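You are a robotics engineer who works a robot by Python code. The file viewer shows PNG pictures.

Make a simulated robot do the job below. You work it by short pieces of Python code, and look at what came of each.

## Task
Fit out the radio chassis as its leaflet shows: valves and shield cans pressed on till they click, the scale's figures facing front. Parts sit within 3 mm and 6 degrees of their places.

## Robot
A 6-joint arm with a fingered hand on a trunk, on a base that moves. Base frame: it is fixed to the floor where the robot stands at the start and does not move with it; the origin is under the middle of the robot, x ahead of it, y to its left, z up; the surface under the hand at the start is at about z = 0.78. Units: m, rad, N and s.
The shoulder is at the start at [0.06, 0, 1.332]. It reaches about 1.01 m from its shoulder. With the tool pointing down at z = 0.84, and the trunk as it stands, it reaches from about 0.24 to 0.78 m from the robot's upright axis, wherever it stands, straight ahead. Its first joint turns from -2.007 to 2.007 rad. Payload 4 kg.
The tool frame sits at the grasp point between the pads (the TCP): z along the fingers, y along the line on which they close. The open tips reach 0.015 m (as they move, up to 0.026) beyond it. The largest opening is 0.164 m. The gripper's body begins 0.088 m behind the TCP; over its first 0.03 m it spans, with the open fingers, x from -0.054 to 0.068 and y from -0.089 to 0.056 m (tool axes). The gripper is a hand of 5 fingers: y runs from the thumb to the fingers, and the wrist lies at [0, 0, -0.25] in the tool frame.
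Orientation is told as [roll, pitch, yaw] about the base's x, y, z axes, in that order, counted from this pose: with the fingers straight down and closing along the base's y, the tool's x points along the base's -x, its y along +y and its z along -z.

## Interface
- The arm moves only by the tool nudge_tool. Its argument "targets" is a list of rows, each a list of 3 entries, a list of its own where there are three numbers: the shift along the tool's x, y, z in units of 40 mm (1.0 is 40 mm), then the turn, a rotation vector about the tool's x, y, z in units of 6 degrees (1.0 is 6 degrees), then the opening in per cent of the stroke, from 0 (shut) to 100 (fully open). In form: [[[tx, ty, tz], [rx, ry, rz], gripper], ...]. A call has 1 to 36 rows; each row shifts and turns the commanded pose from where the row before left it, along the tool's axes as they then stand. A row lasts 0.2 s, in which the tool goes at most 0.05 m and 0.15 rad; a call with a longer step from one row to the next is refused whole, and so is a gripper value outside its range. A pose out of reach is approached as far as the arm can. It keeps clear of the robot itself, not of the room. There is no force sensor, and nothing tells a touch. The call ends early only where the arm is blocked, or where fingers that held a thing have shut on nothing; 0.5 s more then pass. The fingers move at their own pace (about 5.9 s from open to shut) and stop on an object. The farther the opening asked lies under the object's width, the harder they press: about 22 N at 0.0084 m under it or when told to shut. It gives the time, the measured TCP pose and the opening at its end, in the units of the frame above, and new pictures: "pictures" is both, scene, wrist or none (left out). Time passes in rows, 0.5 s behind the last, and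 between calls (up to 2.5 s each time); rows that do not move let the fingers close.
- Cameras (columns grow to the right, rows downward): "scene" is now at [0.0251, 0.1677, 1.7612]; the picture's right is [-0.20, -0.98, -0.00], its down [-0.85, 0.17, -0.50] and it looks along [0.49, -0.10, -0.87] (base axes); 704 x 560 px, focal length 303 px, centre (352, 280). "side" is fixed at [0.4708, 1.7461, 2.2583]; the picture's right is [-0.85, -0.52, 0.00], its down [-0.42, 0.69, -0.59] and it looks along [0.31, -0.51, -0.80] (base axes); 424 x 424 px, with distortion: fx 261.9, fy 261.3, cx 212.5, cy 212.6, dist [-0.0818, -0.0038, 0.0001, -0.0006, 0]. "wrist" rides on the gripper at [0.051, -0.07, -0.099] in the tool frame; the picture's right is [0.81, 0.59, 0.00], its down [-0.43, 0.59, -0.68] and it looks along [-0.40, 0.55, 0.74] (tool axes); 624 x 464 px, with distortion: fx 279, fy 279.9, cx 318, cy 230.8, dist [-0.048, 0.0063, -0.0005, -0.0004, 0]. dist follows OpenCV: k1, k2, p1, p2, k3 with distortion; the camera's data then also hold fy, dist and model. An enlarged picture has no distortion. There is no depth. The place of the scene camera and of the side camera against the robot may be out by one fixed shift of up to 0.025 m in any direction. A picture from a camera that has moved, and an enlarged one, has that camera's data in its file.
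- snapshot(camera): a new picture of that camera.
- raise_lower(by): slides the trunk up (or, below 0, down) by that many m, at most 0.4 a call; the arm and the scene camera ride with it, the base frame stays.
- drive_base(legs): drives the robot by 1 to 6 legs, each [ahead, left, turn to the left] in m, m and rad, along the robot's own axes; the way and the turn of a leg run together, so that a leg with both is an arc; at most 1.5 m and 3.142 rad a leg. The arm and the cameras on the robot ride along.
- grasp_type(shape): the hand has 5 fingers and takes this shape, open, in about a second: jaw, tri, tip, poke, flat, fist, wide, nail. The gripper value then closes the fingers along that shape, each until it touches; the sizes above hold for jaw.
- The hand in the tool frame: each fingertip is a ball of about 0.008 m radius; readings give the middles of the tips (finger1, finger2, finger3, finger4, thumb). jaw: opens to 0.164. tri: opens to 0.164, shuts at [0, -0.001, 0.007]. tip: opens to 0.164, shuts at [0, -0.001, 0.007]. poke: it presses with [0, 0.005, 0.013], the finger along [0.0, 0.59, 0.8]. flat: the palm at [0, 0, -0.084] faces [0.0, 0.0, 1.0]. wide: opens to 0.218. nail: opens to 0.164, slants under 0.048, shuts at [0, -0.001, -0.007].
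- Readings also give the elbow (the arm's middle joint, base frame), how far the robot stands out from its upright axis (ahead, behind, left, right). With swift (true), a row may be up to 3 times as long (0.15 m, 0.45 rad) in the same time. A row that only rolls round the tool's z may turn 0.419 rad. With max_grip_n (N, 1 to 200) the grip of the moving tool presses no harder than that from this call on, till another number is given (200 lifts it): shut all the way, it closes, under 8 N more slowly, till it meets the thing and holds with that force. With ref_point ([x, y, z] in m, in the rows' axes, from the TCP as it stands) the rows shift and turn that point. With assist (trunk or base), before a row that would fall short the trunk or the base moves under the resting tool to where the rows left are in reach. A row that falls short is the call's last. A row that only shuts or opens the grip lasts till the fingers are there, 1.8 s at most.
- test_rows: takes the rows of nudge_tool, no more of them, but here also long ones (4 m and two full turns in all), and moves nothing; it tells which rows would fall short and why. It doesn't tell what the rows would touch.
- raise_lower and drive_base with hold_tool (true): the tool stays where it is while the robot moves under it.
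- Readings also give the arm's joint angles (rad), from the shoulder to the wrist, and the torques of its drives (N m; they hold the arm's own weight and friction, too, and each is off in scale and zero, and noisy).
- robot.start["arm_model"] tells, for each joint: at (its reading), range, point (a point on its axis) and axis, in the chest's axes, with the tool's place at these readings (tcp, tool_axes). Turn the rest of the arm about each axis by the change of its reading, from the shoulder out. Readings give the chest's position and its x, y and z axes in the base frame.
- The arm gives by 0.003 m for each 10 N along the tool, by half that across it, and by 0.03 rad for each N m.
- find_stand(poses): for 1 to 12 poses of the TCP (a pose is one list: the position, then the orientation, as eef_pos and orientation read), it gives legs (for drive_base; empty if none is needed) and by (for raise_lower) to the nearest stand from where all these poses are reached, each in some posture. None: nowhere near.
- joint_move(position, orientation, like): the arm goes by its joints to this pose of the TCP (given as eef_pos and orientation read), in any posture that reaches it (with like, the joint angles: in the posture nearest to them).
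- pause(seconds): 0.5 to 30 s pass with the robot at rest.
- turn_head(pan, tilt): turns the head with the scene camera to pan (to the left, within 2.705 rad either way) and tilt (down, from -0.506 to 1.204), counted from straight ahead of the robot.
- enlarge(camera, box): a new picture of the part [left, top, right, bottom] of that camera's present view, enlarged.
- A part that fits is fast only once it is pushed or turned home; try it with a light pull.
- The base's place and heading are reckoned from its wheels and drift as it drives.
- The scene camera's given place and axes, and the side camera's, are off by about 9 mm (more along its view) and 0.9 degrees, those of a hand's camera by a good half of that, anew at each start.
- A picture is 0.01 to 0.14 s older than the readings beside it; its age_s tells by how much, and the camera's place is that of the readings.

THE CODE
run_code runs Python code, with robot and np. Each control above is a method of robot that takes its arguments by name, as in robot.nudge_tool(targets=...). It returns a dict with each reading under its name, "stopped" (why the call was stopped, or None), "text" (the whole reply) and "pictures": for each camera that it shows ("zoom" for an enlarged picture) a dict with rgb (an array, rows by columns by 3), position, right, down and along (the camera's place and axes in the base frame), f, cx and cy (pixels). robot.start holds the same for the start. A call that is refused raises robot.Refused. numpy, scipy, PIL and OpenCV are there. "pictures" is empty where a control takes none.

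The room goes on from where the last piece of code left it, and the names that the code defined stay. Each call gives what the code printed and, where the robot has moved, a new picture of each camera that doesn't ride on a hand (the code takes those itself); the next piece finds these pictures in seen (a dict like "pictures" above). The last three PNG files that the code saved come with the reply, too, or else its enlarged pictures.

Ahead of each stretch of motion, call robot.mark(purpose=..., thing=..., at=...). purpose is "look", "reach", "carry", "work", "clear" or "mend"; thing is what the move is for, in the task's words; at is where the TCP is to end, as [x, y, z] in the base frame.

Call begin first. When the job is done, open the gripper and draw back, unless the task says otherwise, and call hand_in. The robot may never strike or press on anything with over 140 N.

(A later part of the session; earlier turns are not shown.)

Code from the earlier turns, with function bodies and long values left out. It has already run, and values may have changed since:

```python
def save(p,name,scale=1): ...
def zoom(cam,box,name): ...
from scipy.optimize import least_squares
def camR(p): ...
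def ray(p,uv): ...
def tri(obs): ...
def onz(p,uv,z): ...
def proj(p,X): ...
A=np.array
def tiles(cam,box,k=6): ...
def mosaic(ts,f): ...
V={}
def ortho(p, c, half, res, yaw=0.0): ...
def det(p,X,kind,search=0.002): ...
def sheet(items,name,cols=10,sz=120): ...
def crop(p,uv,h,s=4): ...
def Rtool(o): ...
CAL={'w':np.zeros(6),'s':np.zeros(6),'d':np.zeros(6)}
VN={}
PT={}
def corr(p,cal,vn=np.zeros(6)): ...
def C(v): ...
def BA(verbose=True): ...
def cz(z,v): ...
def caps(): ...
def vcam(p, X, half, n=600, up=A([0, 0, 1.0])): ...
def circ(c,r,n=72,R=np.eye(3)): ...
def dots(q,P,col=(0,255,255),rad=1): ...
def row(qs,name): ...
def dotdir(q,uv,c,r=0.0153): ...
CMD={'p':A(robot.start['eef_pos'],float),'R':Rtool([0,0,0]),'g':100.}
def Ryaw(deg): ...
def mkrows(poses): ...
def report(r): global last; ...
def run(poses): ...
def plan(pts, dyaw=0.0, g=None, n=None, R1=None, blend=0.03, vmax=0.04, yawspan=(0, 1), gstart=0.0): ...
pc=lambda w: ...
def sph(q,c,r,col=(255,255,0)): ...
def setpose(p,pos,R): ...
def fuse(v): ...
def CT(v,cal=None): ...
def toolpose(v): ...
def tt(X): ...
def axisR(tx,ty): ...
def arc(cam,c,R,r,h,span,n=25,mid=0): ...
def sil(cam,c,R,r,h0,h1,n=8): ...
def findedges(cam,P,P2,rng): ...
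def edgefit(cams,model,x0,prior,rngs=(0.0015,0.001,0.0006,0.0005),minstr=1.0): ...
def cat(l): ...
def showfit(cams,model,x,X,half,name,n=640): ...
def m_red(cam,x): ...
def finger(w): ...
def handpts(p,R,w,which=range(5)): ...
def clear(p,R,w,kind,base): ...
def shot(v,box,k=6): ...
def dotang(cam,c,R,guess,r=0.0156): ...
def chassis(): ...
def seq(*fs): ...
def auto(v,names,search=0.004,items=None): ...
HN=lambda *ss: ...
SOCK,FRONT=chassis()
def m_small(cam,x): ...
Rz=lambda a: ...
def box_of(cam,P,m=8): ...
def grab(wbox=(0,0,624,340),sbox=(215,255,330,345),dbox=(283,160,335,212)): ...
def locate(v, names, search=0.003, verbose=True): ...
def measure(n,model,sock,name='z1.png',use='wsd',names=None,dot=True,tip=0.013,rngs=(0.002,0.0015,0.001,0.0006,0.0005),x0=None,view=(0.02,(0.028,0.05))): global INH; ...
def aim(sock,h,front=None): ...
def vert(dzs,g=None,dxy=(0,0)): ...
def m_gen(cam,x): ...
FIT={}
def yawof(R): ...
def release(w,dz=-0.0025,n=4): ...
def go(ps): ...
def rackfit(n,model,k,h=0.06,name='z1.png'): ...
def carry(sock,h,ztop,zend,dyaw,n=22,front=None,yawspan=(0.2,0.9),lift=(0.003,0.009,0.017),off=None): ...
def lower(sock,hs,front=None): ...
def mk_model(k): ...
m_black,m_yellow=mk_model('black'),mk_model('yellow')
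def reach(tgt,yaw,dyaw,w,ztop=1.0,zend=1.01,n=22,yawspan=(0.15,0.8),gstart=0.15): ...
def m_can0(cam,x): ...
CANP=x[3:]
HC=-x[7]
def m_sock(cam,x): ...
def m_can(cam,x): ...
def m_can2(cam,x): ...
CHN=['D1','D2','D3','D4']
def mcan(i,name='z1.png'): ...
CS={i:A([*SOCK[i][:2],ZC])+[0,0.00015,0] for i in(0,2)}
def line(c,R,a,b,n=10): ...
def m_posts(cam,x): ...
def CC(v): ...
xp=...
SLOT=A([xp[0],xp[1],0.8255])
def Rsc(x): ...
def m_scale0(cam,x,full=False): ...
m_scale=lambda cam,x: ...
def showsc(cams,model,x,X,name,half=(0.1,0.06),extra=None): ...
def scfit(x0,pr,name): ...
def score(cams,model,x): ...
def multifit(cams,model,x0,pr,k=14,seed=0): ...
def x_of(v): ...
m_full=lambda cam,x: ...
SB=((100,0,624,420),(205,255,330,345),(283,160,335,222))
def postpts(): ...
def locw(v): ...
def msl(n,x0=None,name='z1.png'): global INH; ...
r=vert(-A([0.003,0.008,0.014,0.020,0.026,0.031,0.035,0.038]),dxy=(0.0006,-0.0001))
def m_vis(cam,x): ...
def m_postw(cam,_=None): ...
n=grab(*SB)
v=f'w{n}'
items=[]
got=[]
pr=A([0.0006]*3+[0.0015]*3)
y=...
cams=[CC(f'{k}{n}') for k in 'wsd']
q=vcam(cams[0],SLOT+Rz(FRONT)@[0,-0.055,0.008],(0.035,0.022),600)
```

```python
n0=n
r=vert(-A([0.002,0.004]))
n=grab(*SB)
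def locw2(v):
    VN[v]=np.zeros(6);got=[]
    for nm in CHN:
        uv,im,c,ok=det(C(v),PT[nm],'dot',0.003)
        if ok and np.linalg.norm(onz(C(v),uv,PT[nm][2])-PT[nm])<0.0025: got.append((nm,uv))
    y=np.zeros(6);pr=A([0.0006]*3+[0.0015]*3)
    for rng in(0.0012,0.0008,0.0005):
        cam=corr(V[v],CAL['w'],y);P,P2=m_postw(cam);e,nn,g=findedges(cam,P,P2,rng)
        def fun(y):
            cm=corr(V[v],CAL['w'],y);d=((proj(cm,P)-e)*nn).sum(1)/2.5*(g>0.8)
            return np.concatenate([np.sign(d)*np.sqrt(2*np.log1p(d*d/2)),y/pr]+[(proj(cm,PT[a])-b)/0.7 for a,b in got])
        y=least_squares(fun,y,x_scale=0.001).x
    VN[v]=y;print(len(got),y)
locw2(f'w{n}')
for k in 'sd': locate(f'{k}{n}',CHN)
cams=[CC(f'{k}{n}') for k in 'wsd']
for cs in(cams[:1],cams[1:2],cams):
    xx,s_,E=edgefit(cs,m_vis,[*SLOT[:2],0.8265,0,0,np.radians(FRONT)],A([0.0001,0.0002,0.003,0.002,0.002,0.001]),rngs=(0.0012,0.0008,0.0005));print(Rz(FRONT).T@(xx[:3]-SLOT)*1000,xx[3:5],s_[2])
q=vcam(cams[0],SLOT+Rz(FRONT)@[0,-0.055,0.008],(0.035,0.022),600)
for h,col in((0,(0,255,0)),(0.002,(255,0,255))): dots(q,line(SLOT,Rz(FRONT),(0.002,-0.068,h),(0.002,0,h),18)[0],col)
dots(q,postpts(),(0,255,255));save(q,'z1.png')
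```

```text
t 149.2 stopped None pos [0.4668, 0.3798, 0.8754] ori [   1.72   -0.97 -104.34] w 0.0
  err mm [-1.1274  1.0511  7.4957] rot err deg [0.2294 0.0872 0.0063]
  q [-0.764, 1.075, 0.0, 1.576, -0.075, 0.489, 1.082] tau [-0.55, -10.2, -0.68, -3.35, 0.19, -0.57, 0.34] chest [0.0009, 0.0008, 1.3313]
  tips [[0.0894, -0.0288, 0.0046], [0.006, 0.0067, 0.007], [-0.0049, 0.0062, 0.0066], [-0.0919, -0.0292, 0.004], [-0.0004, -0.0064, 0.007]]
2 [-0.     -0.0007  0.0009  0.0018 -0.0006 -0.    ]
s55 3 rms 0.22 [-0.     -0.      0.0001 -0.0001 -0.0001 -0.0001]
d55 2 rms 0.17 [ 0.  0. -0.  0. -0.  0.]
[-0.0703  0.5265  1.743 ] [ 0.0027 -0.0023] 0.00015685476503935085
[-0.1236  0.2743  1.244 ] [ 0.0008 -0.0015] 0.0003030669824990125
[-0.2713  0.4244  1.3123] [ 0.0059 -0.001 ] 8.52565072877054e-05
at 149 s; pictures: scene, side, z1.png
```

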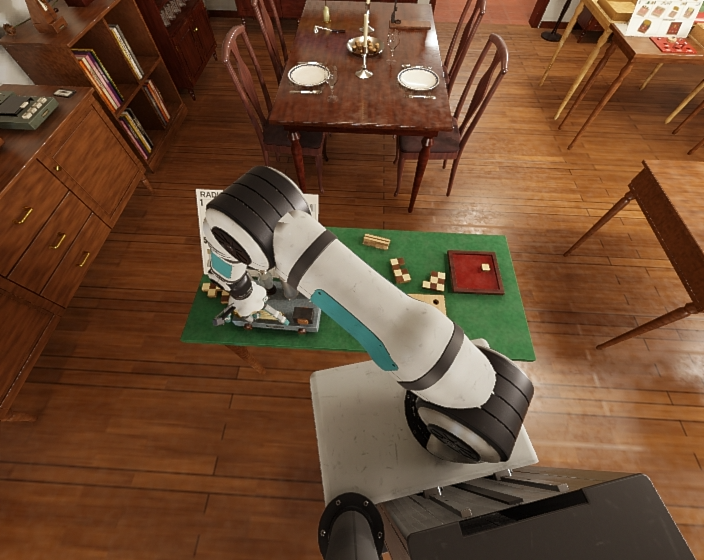

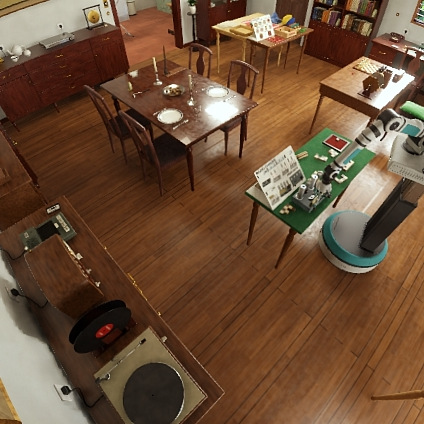

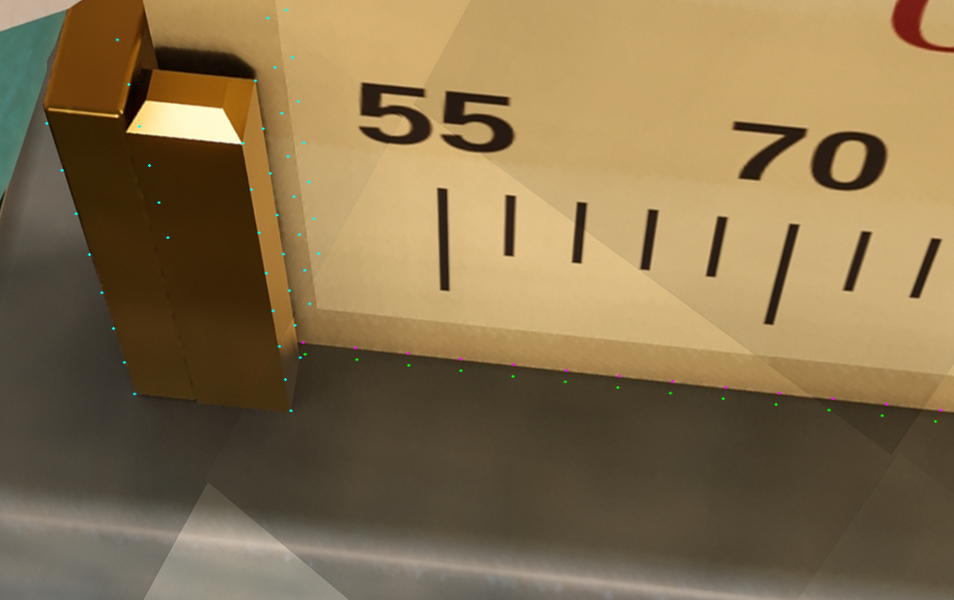

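```python
end=A([0.43,0.08,1.03])
robot.mark(purpose='clear',thing='scale',at=end.tolist())
p0=CMD['p'].copy()
ps=seq(lambda:[(p0+[0,0,0.004],CMD['R'],0)],lambda:release(0.03,dz=0.003,n=4),lambda:plan([[p0[0],p0[1],1.0],end],0,R1=Ryaw(-104.3),g=100,n=20,gstart=0.25,yawspan=(0.3,0.9)))
r=go(ps)
n=grab((0,0,624,420),(190,185,510,350),(245,125,380,235))
for k in 'sd': locate(f'{k}{n}',['X1','X2','X3']+CHN)
save(V[f's{n}'],'z1.png',0.55);save(V[f'd{n}'],'z2.png',0.7)
z=zoom('scene',[220,255,335,345],'z3.png')
```

```text
25 rows
t 154.7 stopped None pos [0.4258, 0.0801, 1.0318] ori [  -0.17   -0.11 -104.22] w 0.1636
  err mm [-4.2  0.1  1.8] rot err deg [-0.0687  0.1948  0.0788]
  q [-0.209, 0.417, 0.0, 2.316, 0.007, 0.41, 0.454] tau [-0.12, -9.95, -0.35, -5.07, 0.06, -0.05, 0.3] chest [0.0007, 0.0026, 1.3304]
s56 5 rms 0.18 [ 0.      0.     -0.0001  0.0001 -0.0001 -0.0002]
d56 5 rms 0.28 [ 0.0001  0.     -0.      0.     -0.      0.    ]
at 155 s; pictures: scene, side, z1.png, z2.png, z3.png
```

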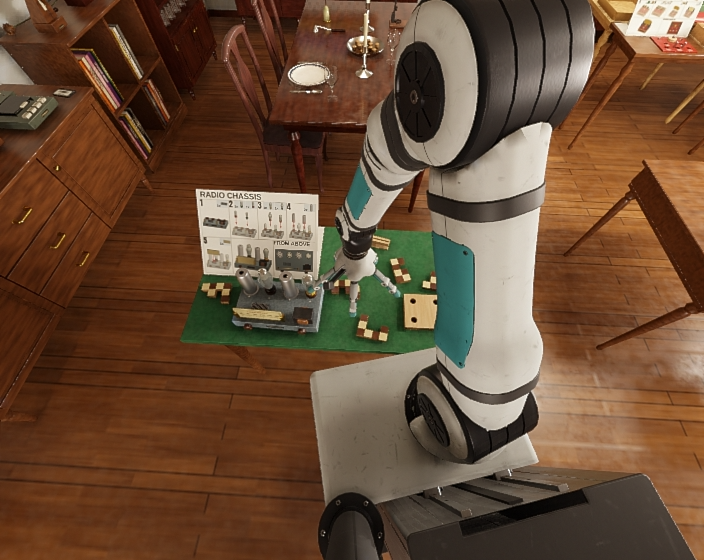

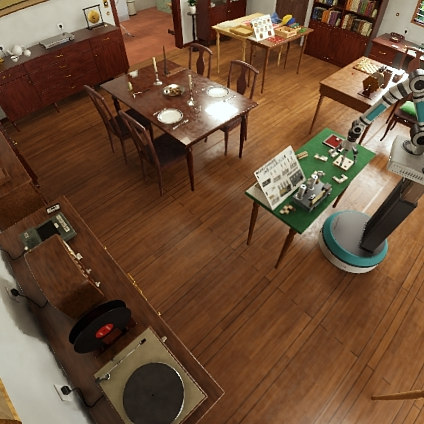

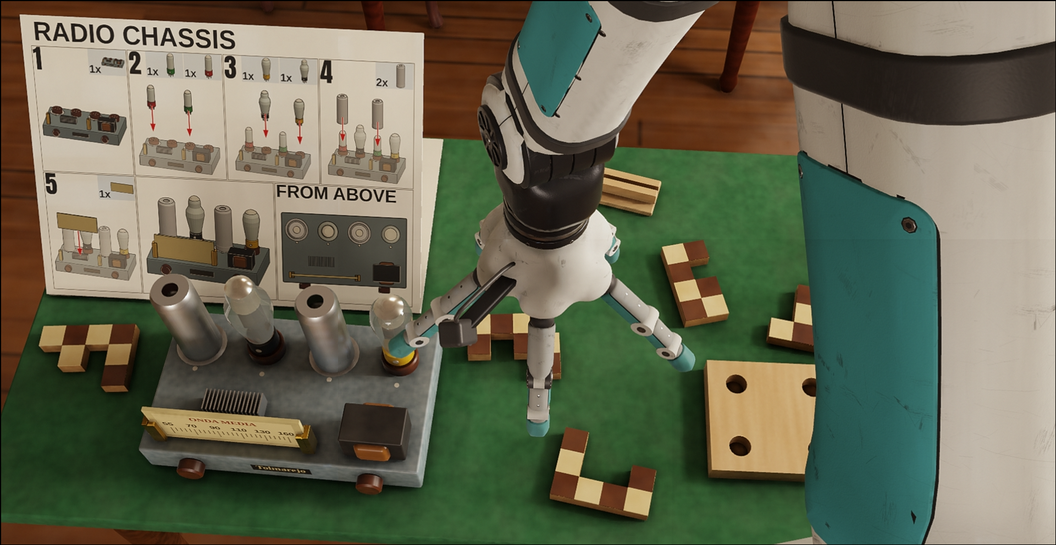

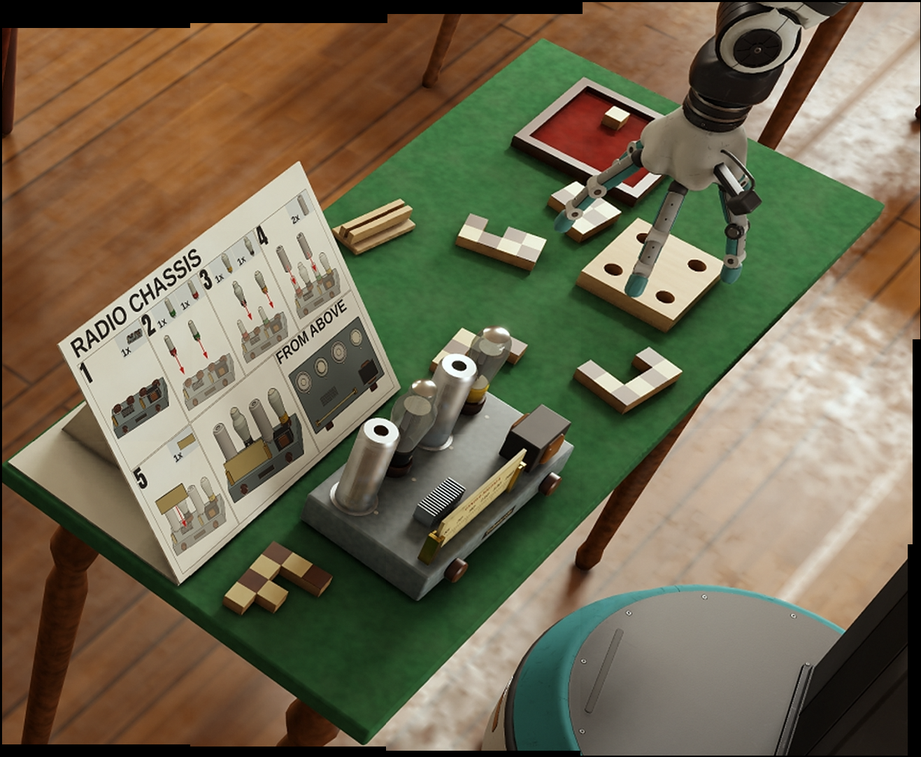

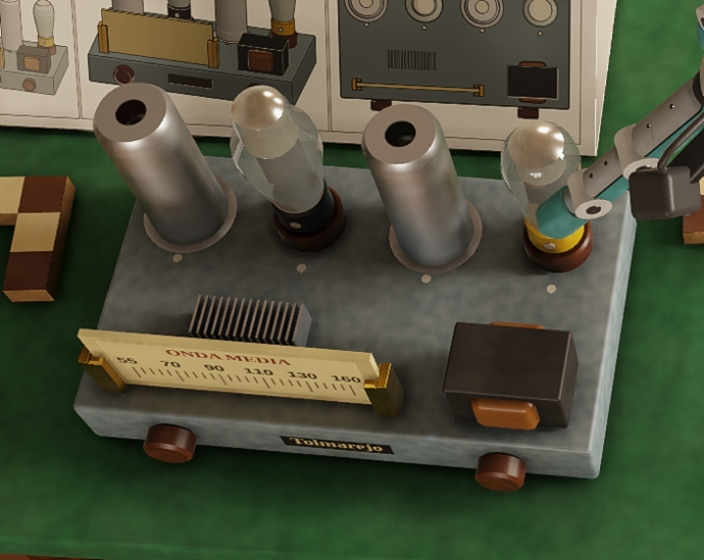

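```python
cams=[CC(f's{n}'),CC(f'd{n}')]
def m_fin(cam,x):
    c=x[:3];R=Rsc(x);L,H,T=0.0753,0.0605,0.0021;ln=lambda a,b,n=14:line(c,R,a,b,n)
    return cat([ln((T,-L*.3,0),(T,L*.65,0),24),ln((T,-L*.95,H),(T,L*.95,H),24),ln((-T,-L*.95,H),(-T,L*.95,H),24),ln((T,-L,0.043),(T,-L,0.058),8),ln((T,L,0.043),(T,L,0.058),8)])
xx,s_,E=edgefit(cams,m_fin,[*SLOT[:2],0.826,0,0,np.radians(FRONT)],A([0.001,0.001,0.003,0.01,0.01,0.01]));print('scale',Rz(FRONT).T@(xx[:3]-SLOT)*1000,np.degrees(xx[3:5]),np.degrees(xx[5])-FRONT)
for nm,i in(('can1',0),('can2',2)):
    xx,s_,E=edgefit(cams,lambda c,x:cat([m_can(c,x),arc(c,x[:3],axisR(*x[3:]),CANP[0],HC,175,40)]),[*CS[i][:2],0.825,0,0],A([0.002]*3+[0.02]*2));print(nm,(xx[:3]-CS[i])*1000,np.degrees(xx[3:]))
for nm,i,m in(('black',1,m_black),('yellow',3,m_yellow)):
    f=FIT[nm];xx,s_,E=edgefit(cams,lambda c,x:cat([m(c,x),arc(c,x[:3],axisR(*x[3:]),f[4],f[5],80),arc(c,x[:3],axisR(*x[3:]),f[6],f[7],70)]),[*SOCK[i],0,0],A([0.002]*3+[0.02]*2));print(nm,(xx[:3]-SOCK[i])*1000,np.degrees(xx[3:]))
```

```text
scale [-0.5702  0.1634  0.6659] [0.0175 0.1366] -0.06891106337405972
can1 [-0.0813  0.121  -0.3832] [0.1598 0.0334]
can2 [ 0.4494  0.2087 -0.4394] [-0.0692 -0.0763]
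black [ 0.7059  0.1722 -0.1267] [-0.3342  0.1168]
yellow [-0.171   0.2328  0.3825] [ 0.0147 -0.05  ]
at 155 s; pictures: none, as the robot has not moved
```

Request:
hand_in()

```text
Handed in.
```

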